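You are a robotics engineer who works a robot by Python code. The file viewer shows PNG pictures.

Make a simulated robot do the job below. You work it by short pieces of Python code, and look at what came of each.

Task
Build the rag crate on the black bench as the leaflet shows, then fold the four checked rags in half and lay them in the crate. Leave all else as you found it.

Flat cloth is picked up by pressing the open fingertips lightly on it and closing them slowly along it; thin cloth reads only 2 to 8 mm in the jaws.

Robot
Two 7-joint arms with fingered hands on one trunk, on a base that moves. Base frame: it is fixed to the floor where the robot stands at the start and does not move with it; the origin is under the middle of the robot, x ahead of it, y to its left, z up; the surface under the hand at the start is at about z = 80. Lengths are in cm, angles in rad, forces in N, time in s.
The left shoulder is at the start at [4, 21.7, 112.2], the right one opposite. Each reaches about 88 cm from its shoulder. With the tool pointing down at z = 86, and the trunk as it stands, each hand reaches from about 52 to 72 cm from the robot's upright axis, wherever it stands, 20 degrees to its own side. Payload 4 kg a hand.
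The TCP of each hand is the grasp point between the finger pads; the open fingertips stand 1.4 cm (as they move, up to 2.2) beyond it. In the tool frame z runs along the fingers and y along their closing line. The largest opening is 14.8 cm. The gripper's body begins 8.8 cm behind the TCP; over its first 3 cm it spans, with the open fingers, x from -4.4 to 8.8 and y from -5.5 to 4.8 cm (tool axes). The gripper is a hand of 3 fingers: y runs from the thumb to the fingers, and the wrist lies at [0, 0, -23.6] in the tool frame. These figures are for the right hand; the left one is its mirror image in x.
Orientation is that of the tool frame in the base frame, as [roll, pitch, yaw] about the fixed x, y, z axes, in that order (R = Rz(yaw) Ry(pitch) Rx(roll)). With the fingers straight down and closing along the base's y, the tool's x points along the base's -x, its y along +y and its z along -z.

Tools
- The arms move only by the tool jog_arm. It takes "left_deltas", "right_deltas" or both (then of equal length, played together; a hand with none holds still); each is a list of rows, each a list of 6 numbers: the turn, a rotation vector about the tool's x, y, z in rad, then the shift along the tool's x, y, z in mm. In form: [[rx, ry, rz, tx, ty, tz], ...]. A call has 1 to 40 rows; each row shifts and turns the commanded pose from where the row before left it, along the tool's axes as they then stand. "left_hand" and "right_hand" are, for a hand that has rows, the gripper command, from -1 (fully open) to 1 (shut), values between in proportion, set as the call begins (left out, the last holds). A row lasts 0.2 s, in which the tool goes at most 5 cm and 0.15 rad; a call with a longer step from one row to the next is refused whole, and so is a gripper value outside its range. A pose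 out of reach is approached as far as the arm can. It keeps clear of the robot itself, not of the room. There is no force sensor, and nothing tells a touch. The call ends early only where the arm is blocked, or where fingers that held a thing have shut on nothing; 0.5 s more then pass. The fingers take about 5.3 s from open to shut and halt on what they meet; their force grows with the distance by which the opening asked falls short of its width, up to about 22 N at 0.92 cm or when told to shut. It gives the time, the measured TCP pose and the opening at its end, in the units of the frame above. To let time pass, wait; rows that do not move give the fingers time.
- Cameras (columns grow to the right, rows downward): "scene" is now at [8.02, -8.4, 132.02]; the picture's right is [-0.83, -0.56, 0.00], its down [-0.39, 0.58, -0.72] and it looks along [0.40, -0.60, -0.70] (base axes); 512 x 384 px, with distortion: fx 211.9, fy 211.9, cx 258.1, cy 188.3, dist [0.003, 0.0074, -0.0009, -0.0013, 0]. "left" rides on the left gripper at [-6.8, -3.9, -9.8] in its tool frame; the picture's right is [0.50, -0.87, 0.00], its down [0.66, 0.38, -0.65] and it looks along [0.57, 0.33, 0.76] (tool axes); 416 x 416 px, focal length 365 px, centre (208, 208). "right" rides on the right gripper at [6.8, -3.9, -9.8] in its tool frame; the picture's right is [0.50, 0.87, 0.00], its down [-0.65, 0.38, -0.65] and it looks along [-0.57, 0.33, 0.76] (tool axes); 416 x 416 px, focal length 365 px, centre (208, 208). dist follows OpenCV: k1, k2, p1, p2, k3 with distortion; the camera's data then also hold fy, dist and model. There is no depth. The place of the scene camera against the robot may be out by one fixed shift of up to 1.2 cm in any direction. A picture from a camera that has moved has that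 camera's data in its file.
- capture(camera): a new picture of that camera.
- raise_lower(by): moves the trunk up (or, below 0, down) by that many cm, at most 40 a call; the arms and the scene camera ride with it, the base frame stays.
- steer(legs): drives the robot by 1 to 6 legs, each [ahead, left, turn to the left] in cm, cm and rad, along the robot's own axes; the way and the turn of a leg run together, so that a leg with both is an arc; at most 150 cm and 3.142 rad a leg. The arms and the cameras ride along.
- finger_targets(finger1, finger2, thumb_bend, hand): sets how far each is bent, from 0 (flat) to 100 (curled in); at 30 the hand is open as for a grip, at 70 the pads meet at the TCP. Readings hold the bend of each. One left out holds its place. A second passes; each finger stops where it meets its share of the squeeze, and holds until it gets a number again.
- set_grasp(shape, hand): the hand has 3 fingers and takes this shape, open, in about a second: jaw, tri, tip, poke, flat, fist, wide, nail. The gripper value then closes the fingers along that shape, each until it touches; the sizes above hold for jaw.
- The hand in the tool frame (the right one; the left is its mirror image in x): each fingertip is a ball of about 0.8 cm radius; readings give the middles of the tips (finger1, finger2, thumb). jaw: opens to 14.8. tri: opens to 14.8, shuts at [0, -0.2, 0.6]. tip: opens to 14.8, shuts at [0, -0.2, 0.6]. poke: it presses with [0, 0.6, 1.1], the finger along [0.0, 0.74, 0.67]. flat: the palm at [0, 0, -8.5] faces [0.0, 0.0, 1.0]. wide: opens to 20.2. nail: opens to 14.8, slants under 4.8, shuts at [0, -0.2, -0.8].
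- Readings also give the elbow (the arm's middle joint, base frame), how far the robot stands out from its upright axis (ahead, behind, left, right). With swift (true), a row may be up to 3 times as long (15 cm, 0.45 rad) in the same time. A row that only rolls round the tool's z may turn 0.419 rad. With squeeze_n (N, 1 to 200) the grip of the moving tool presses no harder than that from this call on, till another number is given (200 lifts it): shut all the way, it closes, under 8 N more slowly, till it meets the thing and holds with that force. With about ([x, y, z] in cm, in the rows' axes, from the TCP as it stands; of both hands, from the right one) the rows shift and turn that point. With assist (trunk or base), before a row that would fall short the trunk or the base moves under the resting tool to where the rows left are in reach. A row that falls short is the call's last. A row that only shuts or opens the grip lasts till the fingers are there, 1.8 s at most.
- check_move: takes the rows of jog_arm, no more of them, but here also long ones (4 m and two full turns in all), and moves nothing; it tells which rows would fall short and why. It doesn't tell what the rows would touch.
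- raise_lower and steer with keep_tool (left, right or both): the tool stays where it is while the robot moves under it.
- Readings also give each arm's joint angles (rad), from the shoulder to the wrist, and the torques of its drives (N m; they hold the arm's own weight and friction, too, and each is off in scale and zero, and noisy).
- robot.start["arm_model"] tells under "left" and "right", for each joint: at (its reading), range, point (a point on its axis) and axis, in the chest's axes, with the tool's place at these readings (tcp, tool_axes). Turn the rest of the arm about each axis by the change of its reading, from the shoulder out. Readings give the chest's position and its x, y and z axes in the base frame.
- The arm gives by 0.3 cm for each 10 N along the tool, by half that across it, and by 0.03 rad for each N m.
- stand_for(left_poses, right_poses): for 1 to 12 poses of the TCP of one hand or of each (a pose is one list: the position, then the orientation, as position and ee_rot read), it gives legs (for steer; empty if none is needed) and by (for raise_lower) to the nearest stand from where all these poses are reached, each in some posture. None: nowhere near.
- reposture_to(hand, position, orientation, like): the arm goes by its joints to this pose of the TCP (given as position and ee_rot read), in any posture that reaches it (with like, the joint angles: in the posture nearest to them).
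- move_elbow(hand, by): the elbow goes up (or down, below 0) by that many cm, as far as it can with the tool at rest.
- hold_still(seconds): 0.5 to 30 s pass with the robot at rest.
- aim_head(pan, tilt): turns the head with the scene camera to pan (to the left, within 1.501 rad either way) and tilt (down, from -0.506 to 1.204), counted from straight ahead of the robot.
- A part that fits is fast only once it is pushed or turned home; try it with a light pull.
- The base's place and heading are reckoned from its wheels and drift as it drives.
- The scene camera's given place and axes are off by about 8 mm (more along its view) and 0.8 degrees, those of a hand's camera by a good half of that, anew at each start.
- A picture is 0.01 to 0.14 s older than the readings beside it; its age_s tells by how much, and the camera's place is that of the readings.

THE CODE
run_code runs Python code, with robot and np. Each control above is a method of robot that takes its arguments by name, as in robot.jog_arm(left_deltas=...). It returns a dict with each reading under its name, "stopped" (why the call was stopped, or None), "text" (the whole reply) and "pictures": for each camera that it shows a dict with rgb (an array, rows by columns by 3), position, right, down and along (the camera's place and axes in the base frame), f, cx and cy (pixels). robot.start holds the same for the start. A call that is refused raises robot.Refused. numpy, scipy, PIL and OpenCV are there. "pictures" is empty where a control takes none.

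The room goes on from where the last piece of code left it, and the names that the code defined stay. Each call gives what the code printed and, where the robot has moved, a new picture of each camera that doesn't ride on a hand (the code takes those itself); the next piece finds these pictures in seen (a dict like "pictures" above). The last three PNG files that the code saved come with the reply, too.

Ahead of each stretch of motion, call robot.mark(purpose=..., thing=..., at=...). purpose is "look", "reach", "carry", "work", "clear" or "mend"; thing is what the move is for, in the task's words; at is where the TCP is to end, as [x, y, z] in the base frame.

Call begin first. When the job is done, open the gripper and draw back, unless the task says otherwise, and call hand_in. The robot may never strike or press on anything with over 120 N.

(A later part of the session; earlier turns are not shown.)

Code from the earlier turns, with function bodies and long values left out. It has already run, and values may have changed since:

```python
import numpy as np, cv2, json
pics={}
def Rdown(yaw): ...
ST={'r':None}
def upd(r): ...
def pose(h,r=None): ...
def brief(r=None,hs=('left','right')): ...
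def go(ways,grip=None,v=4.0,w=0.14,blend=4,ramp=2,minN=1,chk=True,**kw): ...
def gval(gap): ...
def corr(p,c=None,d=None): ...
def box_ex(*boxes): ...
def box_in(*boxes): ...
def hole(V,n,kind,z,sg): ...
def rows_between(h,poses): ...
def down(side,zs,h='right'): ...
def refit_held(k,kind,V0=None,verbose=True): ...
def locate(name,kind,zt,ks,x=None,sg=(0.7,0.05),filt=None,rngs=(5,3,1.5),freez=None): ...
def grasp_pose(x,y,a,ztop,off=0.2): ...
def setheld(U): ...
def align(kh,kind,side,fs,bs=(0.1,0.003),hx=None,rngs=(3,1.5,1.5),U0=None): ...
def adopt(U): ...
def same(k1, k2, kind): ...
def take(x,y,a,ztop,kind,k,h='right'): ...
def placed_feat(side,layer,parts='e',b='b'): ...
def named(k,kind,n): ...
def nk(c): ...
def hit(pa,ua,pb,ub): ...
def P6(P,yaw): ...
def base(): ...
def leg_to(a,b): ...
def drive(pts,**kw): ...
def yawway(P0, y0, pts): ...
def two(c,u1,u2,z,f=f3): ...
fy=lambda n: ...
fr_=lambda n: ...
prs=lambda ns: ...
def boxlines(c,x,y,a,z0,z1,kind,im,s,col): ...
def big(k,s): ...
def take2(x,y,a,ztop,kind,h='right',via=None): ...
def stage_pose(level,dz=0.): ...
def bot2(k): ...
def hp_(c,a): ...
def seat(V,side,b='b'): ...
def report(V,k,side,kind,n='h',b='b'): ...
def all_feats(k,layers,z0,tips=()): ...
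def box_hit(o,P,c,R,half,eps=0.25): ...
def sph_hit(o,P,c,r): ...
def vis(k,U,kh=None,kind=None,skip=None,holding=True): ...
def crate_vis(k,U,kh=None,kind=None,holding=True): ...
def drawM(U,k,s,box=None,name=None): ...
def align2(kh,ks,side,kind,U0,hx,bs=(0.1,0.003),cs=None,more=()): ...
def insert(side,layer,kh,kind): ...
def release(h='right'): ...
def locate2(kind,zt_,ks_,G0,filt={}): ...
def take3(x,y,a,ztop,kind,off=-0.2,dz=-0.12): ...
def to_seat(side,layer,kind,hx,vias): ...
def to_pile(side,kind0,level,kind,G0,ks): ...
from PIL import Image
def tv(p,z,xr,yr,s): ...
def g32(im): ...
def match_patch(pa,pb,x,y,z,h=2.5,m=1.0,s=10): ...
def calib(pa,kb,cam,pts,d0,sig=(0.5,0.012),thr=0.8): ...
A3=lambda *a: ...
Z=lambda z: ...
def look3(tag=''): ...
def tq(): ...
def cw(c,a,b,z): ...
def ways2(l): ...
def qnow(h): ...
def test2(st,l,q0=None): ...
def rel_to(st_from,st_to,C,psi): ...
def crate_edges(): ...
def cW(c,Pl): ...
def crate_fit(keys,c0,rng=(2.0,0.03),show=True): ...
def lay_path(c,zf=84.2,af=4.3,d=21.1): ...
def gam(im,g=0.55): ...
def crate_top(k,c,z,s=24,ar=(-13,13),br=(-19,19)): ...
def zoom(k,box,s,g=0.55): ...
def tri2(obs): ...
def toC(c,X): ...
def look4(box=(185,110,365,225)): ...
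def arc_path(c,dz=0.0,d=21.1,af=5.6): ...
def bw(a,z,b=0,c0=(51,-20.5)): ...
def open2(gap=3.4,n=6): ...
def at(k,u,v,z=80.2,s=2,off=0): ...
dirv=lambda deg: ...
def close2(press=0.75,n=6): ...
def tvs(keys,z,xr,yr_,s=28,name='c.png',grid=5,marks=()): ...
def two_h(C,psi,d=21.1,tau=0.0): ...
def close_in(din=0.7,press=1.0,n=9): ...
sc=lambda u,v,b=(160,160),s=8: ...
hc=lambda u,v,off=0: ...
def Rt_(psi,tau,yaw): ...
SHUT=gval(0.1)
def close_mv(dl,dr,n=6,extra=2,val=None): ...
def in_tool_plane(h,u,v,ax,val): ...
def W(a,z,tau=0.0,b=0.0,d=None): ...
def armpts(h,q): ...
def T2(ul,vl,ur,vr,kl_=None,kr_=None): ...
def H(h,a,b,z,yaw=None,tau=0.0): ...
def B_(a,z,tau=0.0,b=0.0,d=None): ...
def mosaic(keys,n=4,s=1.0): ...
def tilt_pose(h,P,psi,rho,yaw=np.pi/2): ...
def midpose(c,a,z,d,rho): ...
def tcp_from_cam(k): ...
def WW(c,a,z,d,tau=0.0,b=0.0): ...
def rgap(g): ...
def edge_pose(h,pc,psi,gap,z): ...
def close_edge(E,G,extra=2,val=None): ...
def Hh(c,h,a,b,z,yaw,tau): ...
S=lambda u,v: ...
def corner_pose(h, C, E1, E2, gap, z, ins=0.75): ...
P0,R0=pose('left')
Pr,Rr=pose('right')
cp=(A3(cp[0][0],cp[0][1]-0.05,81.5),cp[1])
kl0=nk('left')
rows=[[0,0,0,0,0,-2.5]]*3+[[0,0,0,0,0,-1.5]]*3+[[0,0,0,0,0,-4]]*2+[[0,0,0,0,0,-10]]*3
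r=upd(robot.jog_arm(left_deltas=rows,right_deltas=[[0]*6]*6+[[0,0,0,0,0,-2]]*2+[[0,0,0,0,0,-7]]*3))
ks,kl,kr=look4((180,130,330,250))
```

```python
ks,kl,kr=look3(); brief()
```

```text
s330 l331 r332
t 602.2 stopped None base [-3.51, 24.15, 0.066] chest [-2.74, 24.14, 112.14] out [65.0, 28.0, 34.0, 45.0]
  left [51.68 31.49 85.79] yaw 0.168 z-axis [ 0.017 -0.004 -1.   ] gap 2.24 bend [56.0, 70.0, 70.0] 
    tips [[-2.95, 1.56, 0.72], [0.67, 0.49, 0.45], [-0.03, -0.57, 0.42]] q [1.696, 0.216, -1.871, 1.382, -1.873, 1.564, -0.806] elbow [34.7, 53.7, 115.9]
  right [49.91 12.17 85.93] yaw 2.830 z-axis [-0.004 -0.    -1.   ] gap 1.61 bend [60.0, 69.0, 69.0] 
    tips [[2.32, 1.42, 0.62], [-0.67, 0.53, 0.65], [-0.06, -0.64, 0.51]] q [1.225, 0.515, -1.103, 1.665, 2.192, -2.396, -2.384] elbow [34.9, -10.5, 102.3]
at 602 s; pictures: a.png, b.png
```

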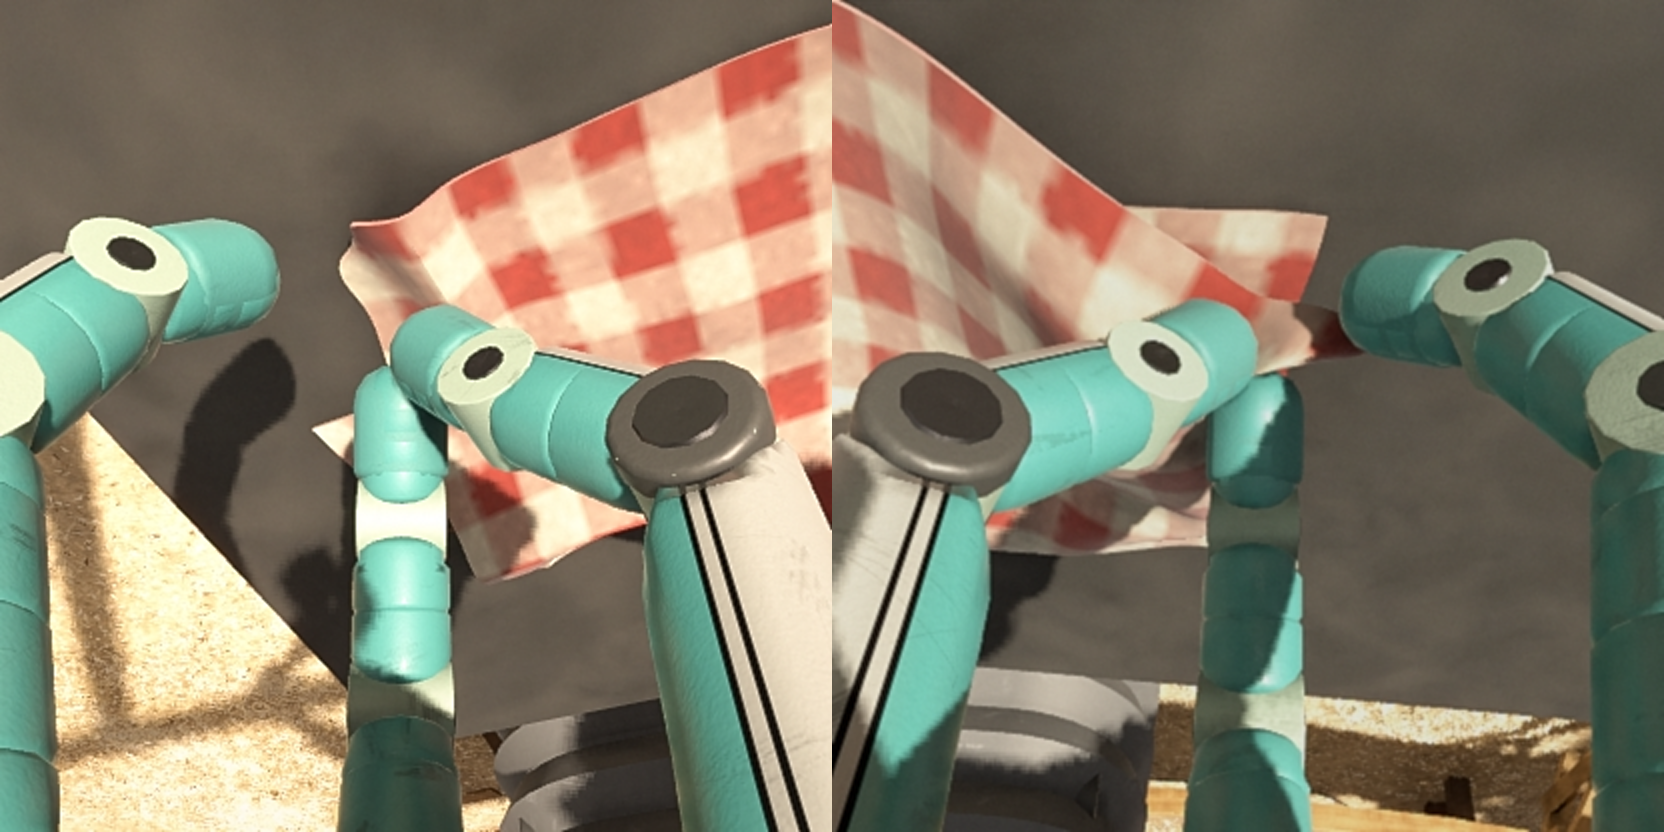

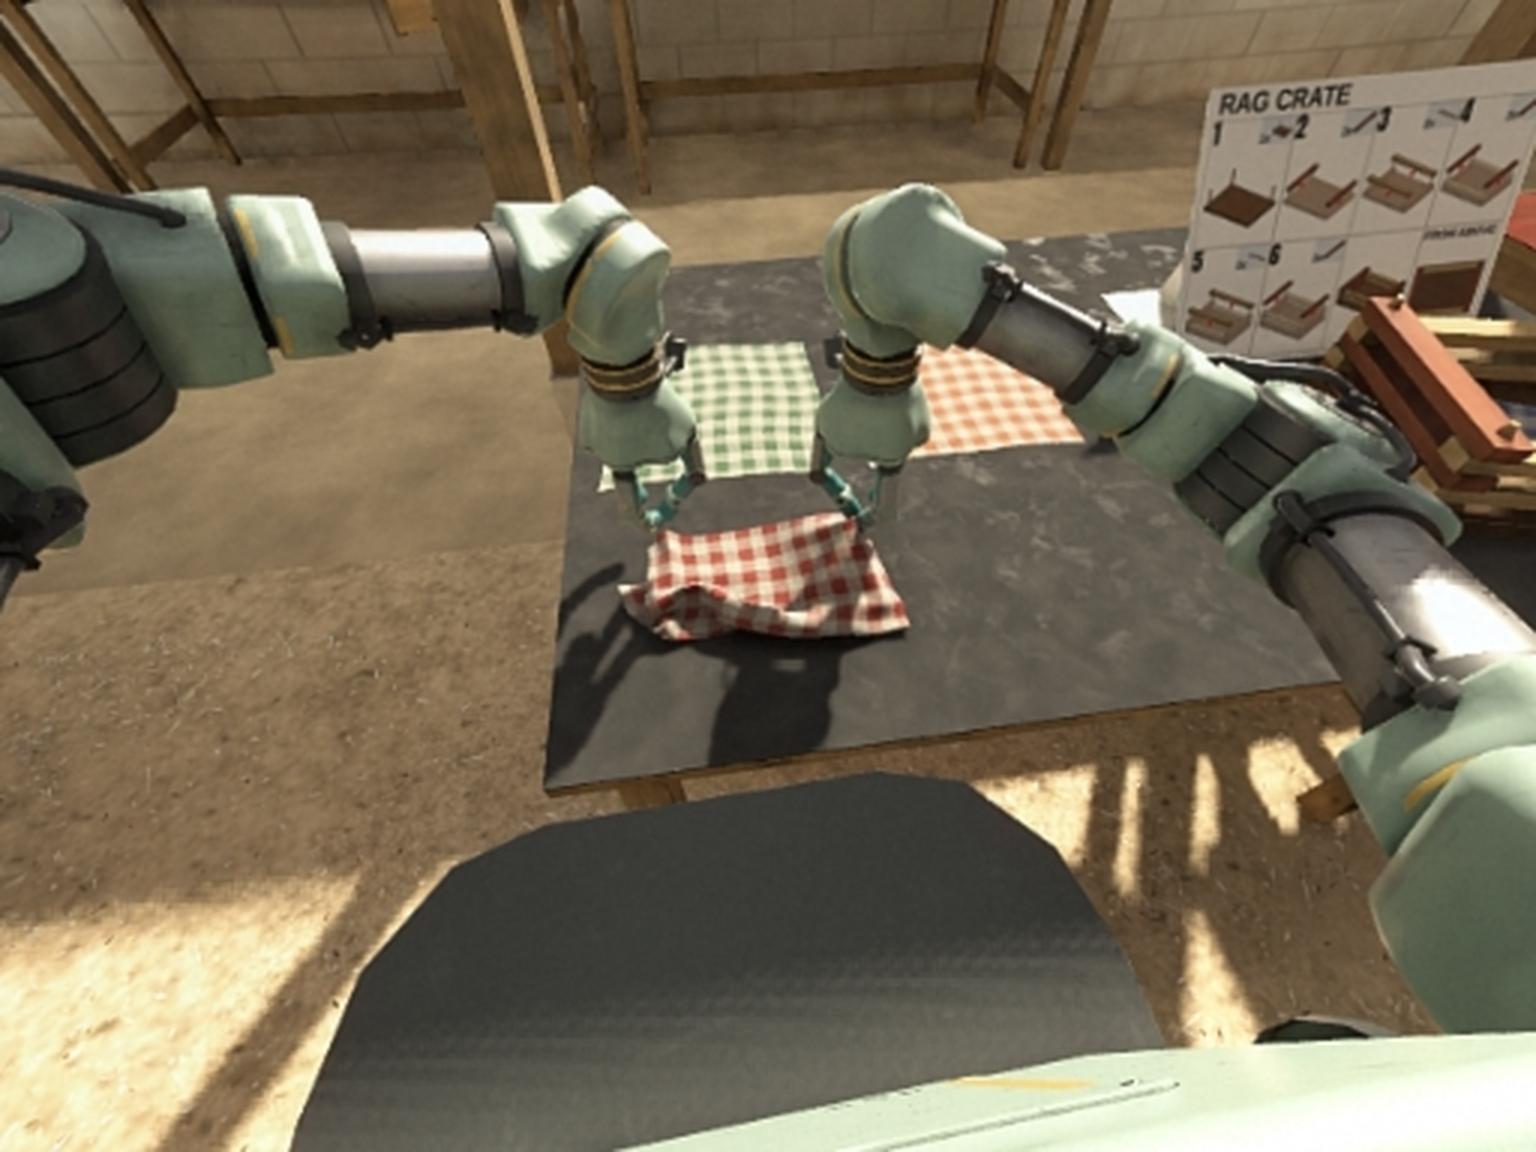

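```python
Image.fromarray(zoom(kl,(140,70,280,210),8,0.7)).save('a.png')
Image.fromarray(zoom(ks,(195,155,315,225),12,0.7)).save('b.png')
for nm,(u,v) in dict(corner=(352,222),c2=(340,265),hem1=(405,217),hem2=(447,183),hem3=(500,157),hem4=(640,100),side1=(372,320),side2=(388,360)).items():
    print(nm,[at(kl,u,v,z).round(2) for z in (80.3,81.3)])
p=corr(pics[kl]); print(p['position'],p['along'])
P,R=pose('left')
for t in ST['r']['left_fingertips']: print((P+R@np.array(t)).round(2))
tvs([kl,ks],80.4,(36,60),(22,42),s=36)
```

```text
corner [array([52.64, 32.33, 80.3 ]), array([53.06, 32.08, 81.3 ])]
c2 [array([51.74, 33.02, 80.3 ]), array([52.21, 32.73, 81.3 ])]
hem1 [array([52.34, 31.17, 80.3 ]), array([52.78, 30.99, 81.3 ])]
hem2 [array([52.77, 30.03, 80.3 ]), array([53.18, 29.93, 81.3 ])]
hem3 [array([52.93, 28.79, 80.3 ]), array([53.33, 28.78, 81.3 ])]
hem4 [array([53.09, 25.81, 80.3 ]), array([53.48, 25.99, 81.3 ])]
side1 [array([50.06, 32.89, 80.3 ]), array([50.65, 32.61, 81.3 ])]
side2 [array([48.78, 32.96, 80.3 ]), array([49.45, 32.67, 81.3 ])]
[59.102 28.535 95.686] [-0.612  0.217 -0.76 ]
[54.34 33.52 85.11]
[50.95 31.86 85.33]
[51.81 30.93 85.37]
at 602 s; pictures: a.png, b.png, c.png
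```

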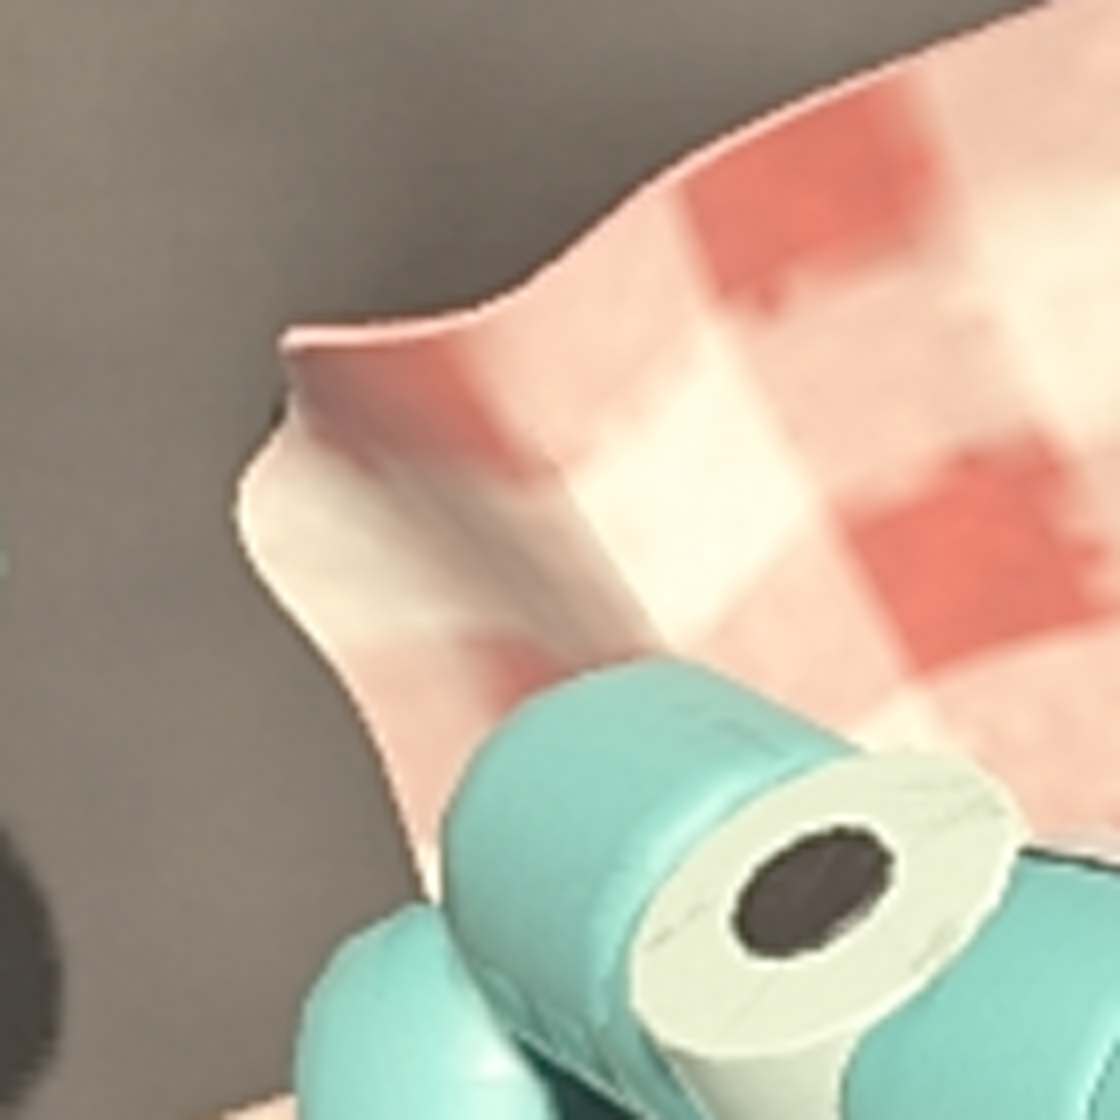

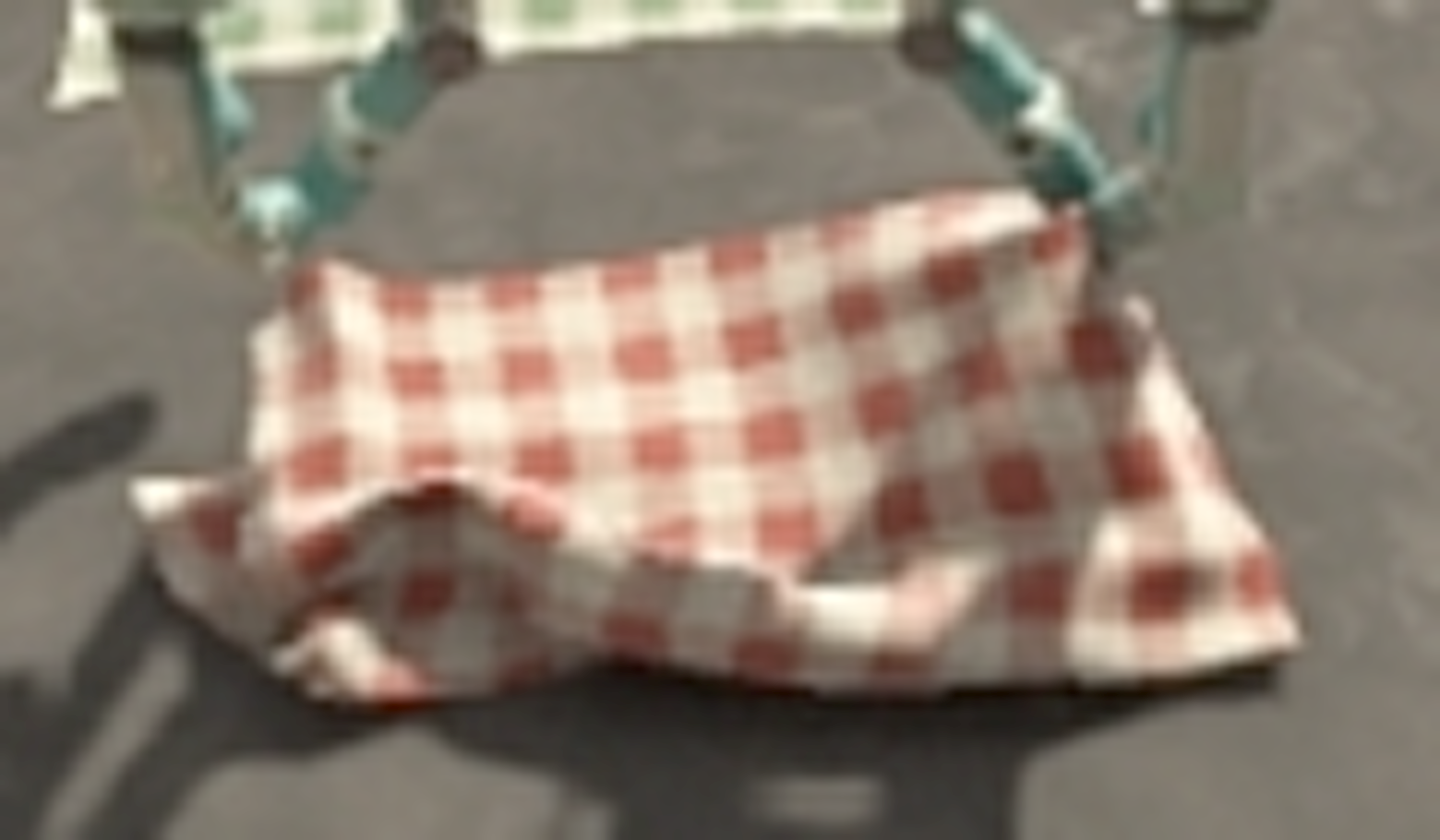

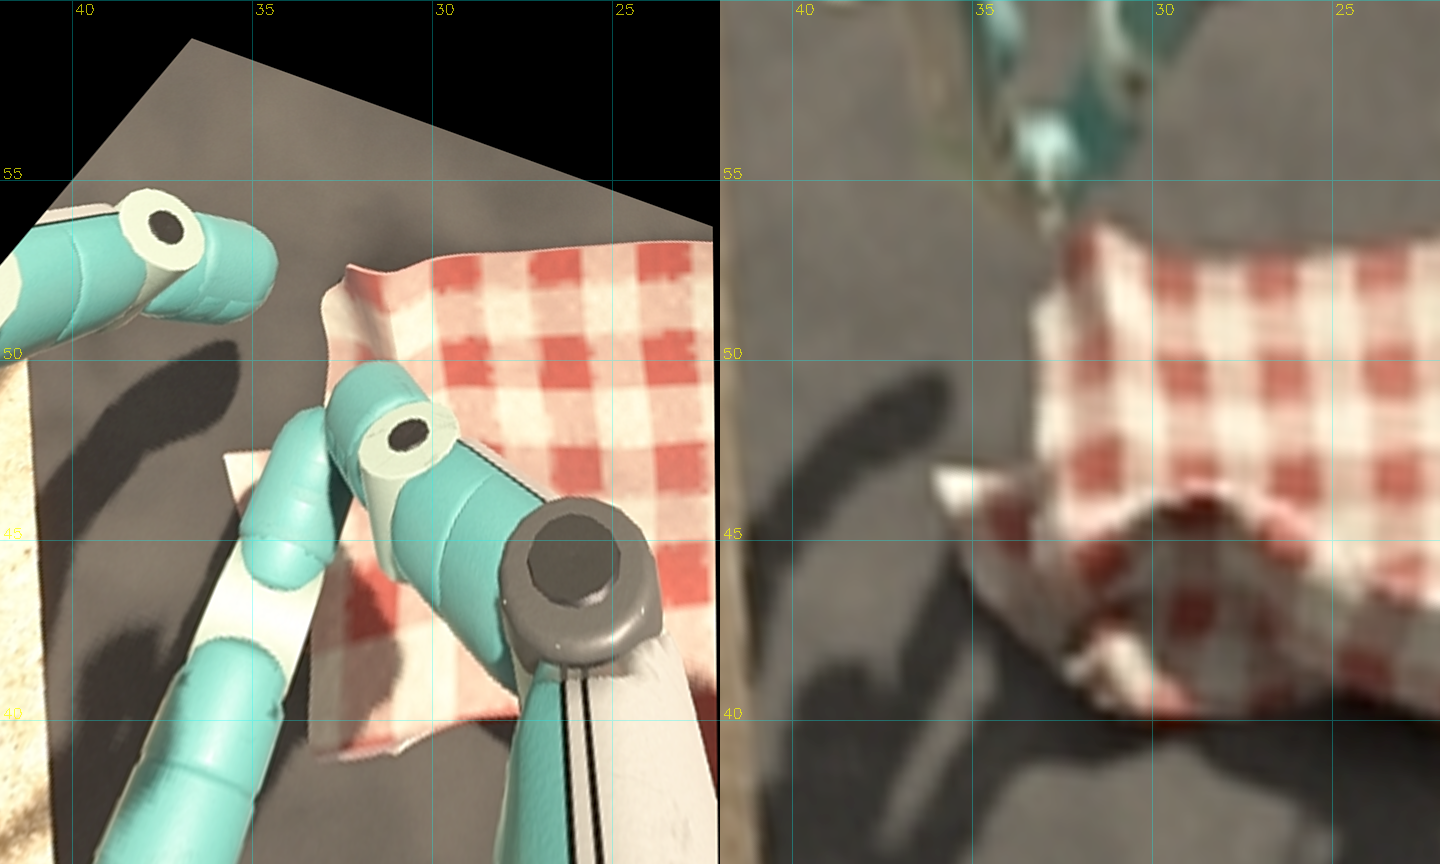

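```python
robot.mark(purpose='mend',thing='red checked rag',at=[51.9,31.35,81.5])
r=go({'left':[(A3(51.8,31.4,84.0),Rdown(np.radians(3))),(A3(51.9,31.35,81.5),Rdown(0.0))]},grip={'left':gval(4.0)},v=0.8,minN=9,blend=1)
brief(hs=('left',)); ks,kl,kr=look4((195,150,315,225))
P,R=pose('left')
for t in ST['r']['left_fingertips']: print((P+R@np.array(t)).round(2))
```

```text
t 604.6 stopped None base [-3.51, 24.15, 0.066] chest [-2.81, 24.11, 112.15] out [65.0, 28.0, 33.0, 45.0]
  left [51.86 31.37 81.68] yaw 0.002 z-axis [-0.003 -0.    -1.   ] gap 3.99 bend [59.0, 59.0, 59.0] 
    tips [[-2.45, 1.46, 0.6], [2.46, 1.37, 0.51], [0.0, -2.77, 0.57]] q [1.628, 0.188, -1.904, 1.319, -1.873, 1.511, -0.981] elbow [35.1, 52.7, 113.3]
s333 l334 r335
[54.31 32.83 81.07]
[49.4  32.74 81.18]
[51.86 28.6  81.11]
at 605 s; pictures: scene, a.png, b.png
```

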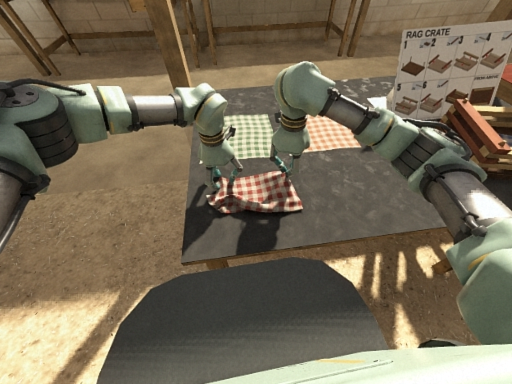

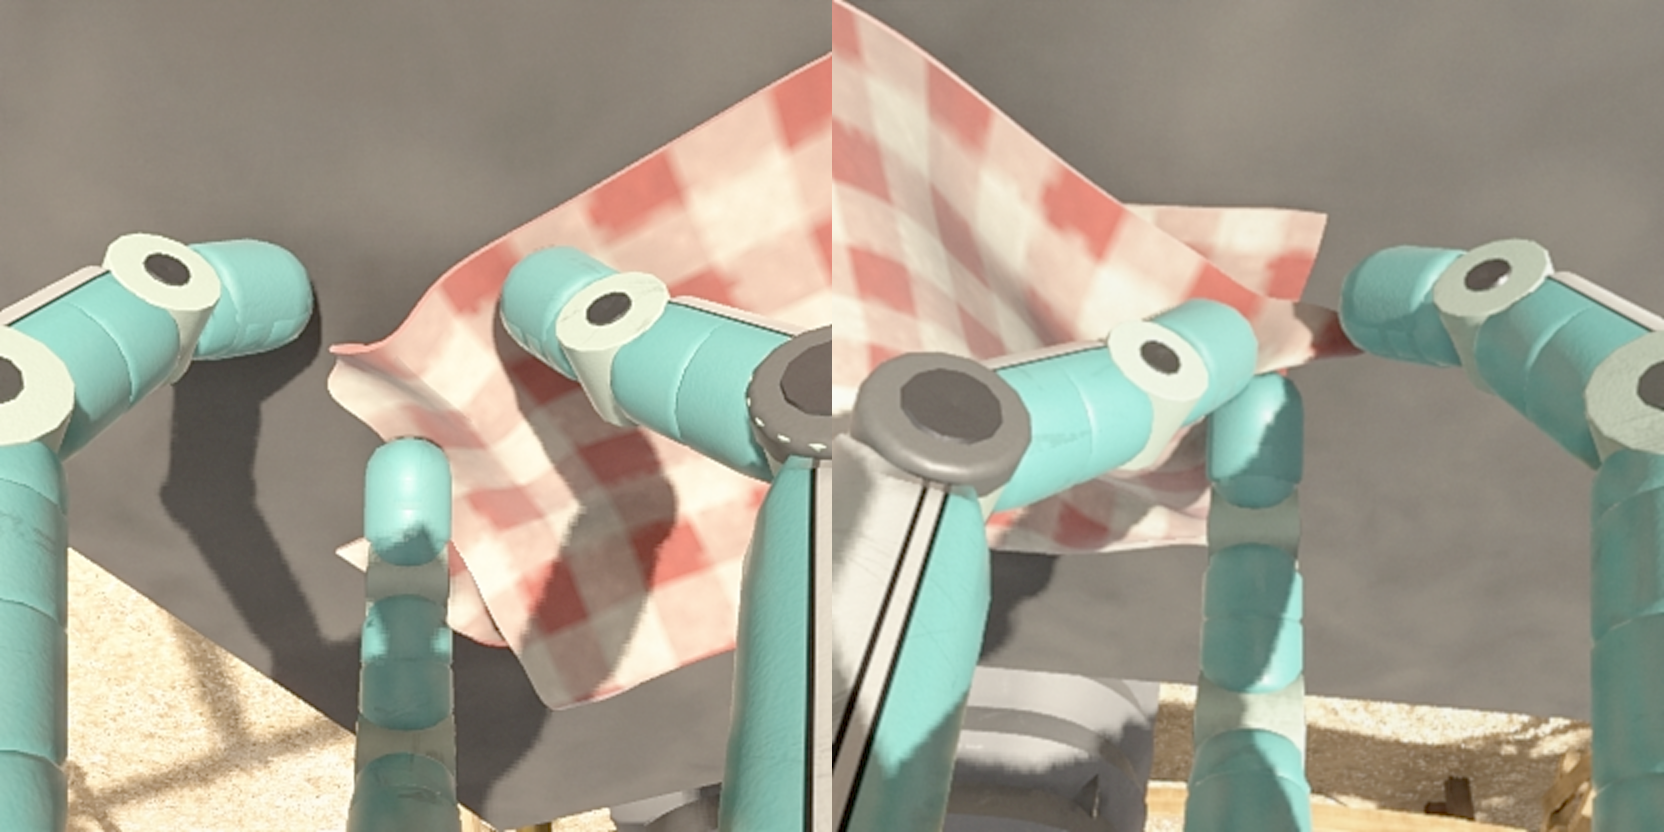

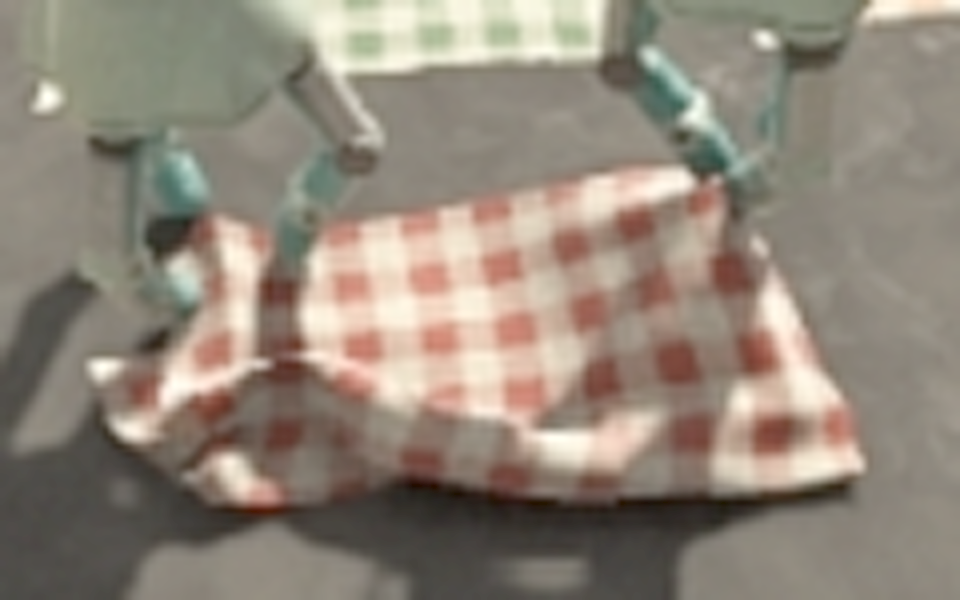

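```python
r=upd(robot.jog_arm(left_deltas=[[0]*6]*9,left_hand=SHUT,squeeze_n=12))
brief(hs=('left',)); ks,kl,kr=look4((195,150,315,225))
```

```text
t 608.2 stopped None base [-3.51, 24.15, 0.066] chest [-2.76, 24.1, 112.14] out [65.0, 28.0, 33.0, 45.0]
  left [51.88 31.31 81.57] yaw 0.002 z-axis [ 0.    -0.004 -1.   ] gap 1.54 bend [74.0, 66.0, 65.0] 
    tips [[0.2, -0.08, 0.19], [1.4, 0.89, 0.3], [0.06, -1.46, 0.5]] q [1.627, 0.19, -1.904, 1.323, -1.874, 1.506, -0.976] elbow [35.1, 52.8, 113.2]
s336 l337 r338
at 608 s; pictures: scene, a.png, b.png
```

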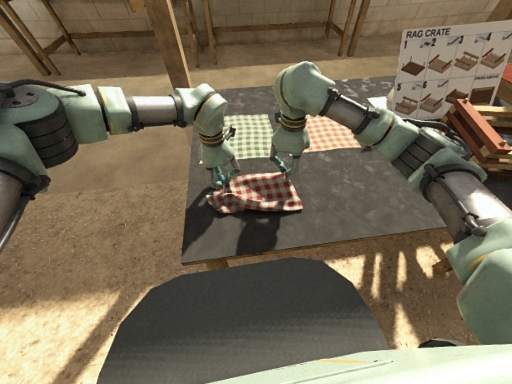

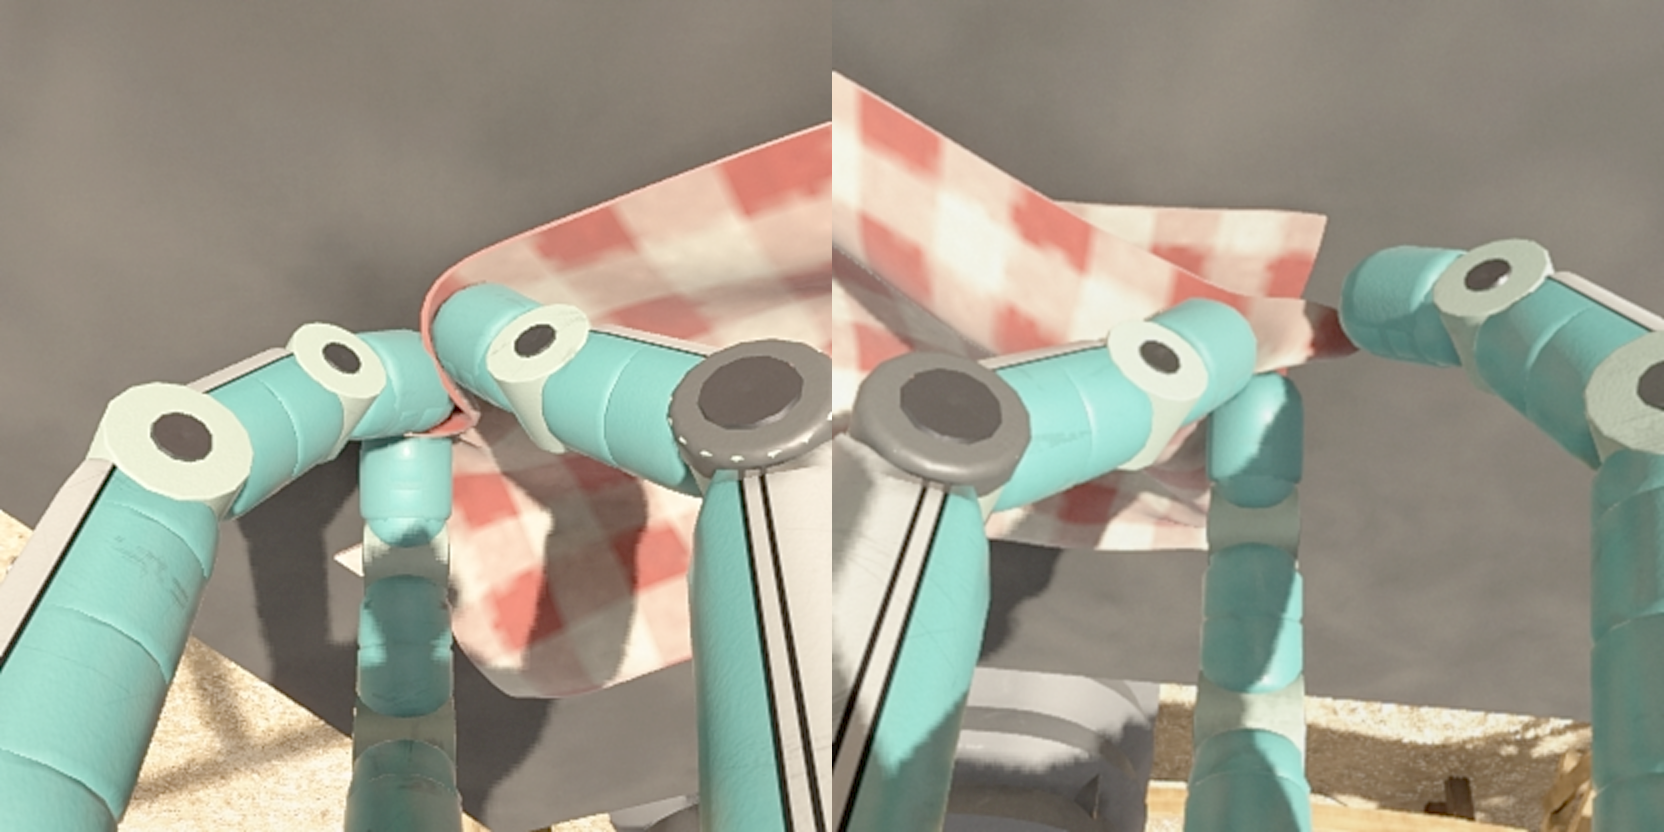

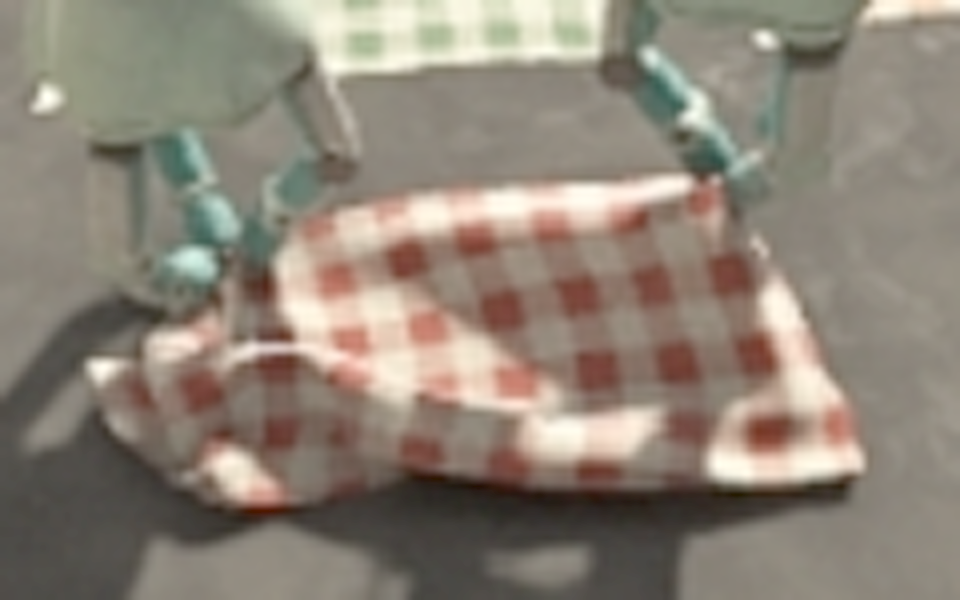

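```python
robot.mark(purpose='work',thing='red checked rag',at=[54.0,32.0,107.5])
RL=pose('left')[1]; RR=Rdown(2.83); RL=Rdown(0.0)
r=go({'left':[(A3(51.3,31.3,86.0),RL),(A3(51.0,31.6,96),RL),(A3(54.0,32.2,107.5),RL)],
      'right':[(A3(50.6,12.0,88.0),RR),(A3(51.3,12.0,96),RR),(A3(54.3,12.4,107.5),RR)]},v=2.5)
brief(); ks,kl,kr=look4((185,60,335,225))
```

```text
t 611.3 stopped None base [-3.51, 24.15, 0.066] chest [-2.72, 24.13, 112.21] out [67.0, 28.0, 31.0, 42.0]
  left [ 54.07  32.13 107.43] yaw 0.002 z-axis [-0.002 -0.002 -1.   ] gap 1.23 bend [74.0, 66.0, 66.0] 
    tips [[0.2, -0.08, 0.19], [1.56, 0.79, 0.39], [0.03, -1.32, 0.48]] q [2.061, 0.108, -1.902, 1.019, -1.665, 1.967, -1.445] elbow [31.7, 49.6, 128.7]
  right [ 54.28  12.51 107.55] yaw 2.829 z-axis [ 0.002  0.001 -1.   ] gap 1.61 bend [60.0, 70.0, 69.0] 
    tips [[2.32, 1.42, 0.62], [-0.67, 0.53, 0.65], [-0.06, -0.64, 0.51]] q [1.819, 0.422, -1.363, 1.267, 2.677, -2.494, -2.457] elbow [36.3, -7.0, 121.4]
s339 l340 r341
at 612 s; pictures: scene, a.png, b.png
```

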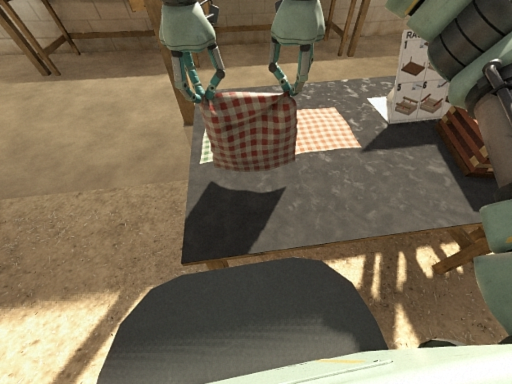

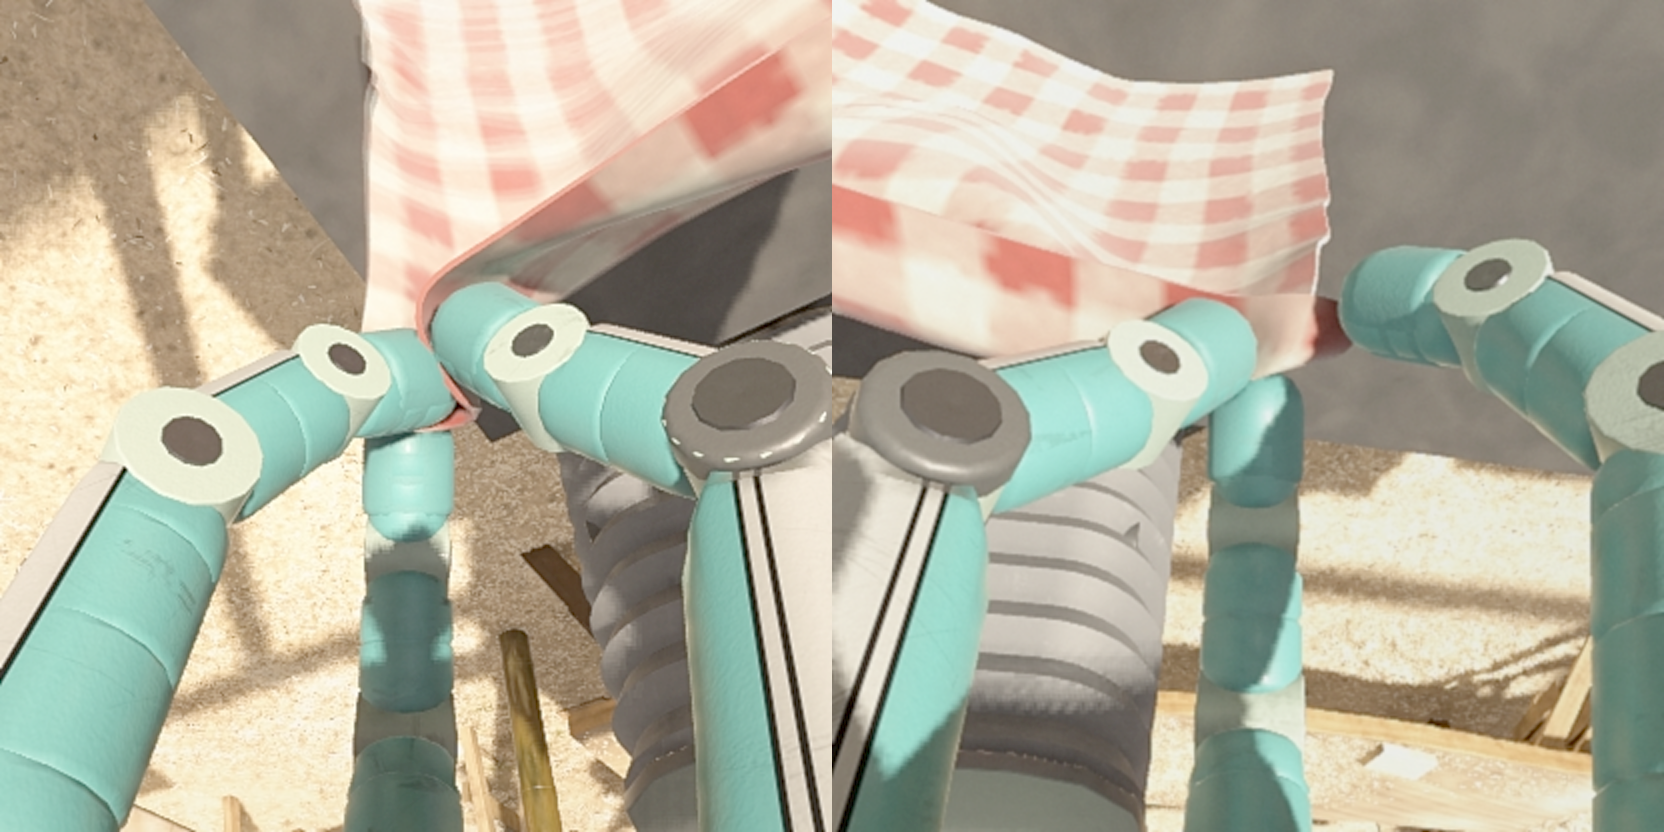

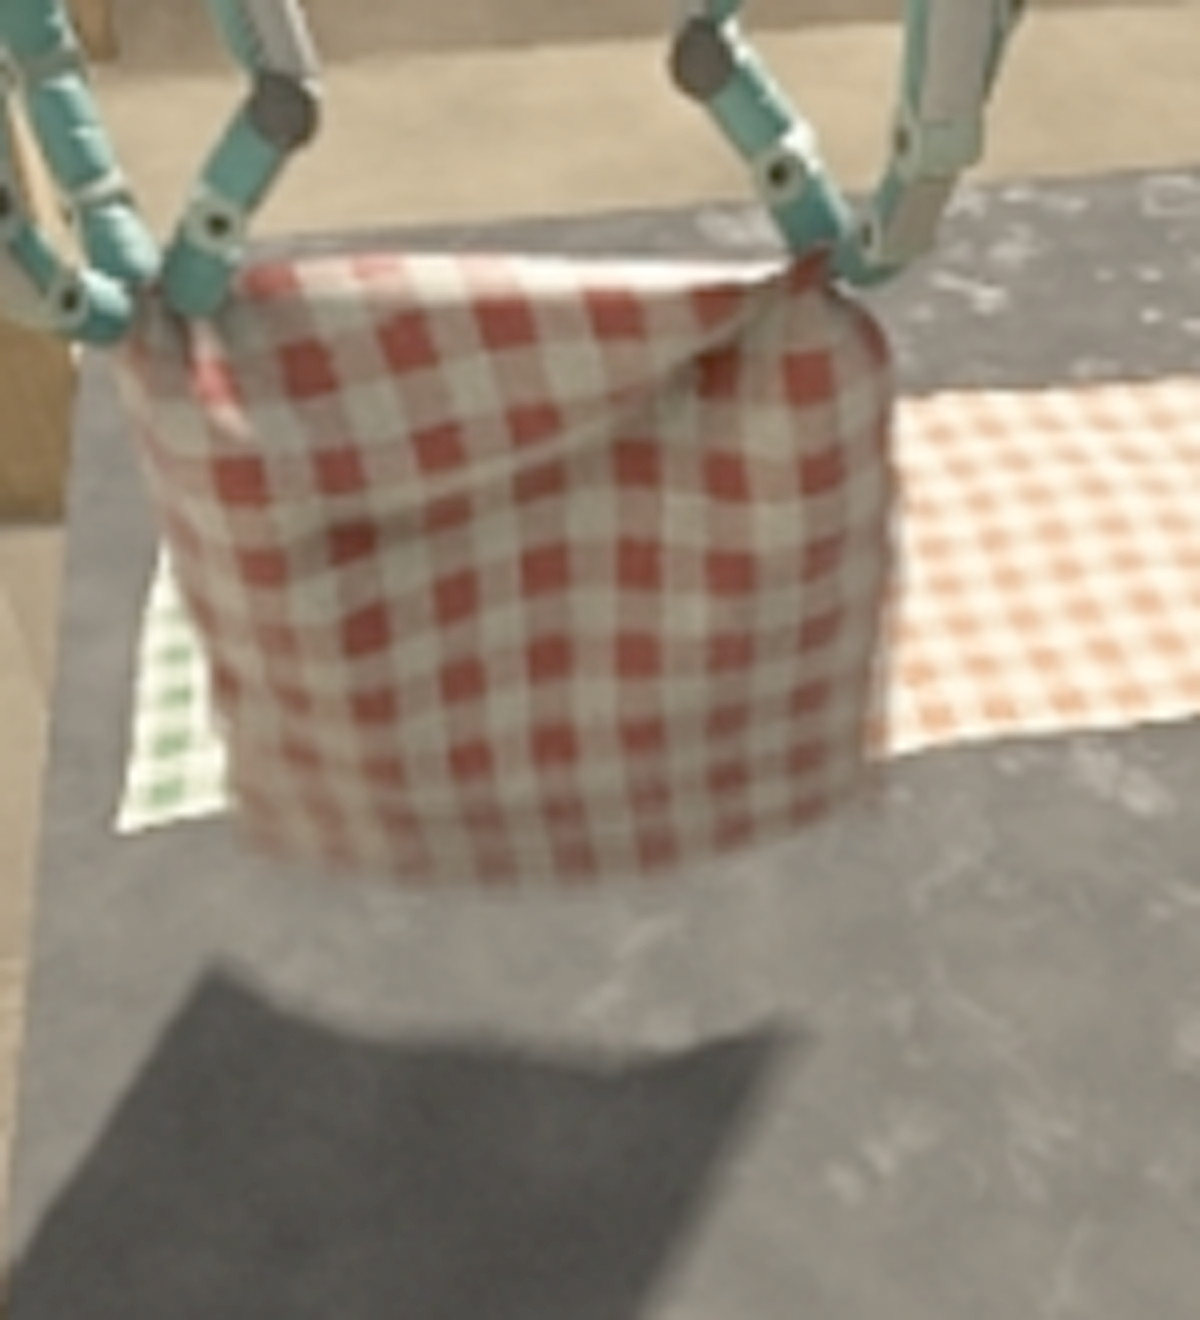

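```python
ks,kl,kr=nk('scene'),nk('left'),nk('right')
Image.fromarray(np.hstack([zoom(k,(0,0,416,416),2,0.9) for k in (kl,kr)])).save('a.png')
im=zoom(ks,(185,60,335,225),8,0.8).astype(float); m=im.mean(2,keepdims=True); im=np.clip(m+(im-m)*2.5,0,255).astype(np.uint8)
Image.fromarray(im).save('b.png'); print(ks,kl,kr)
```

```text
s342 l343 r344
at 612 s; pictures: a.png, b.png
```

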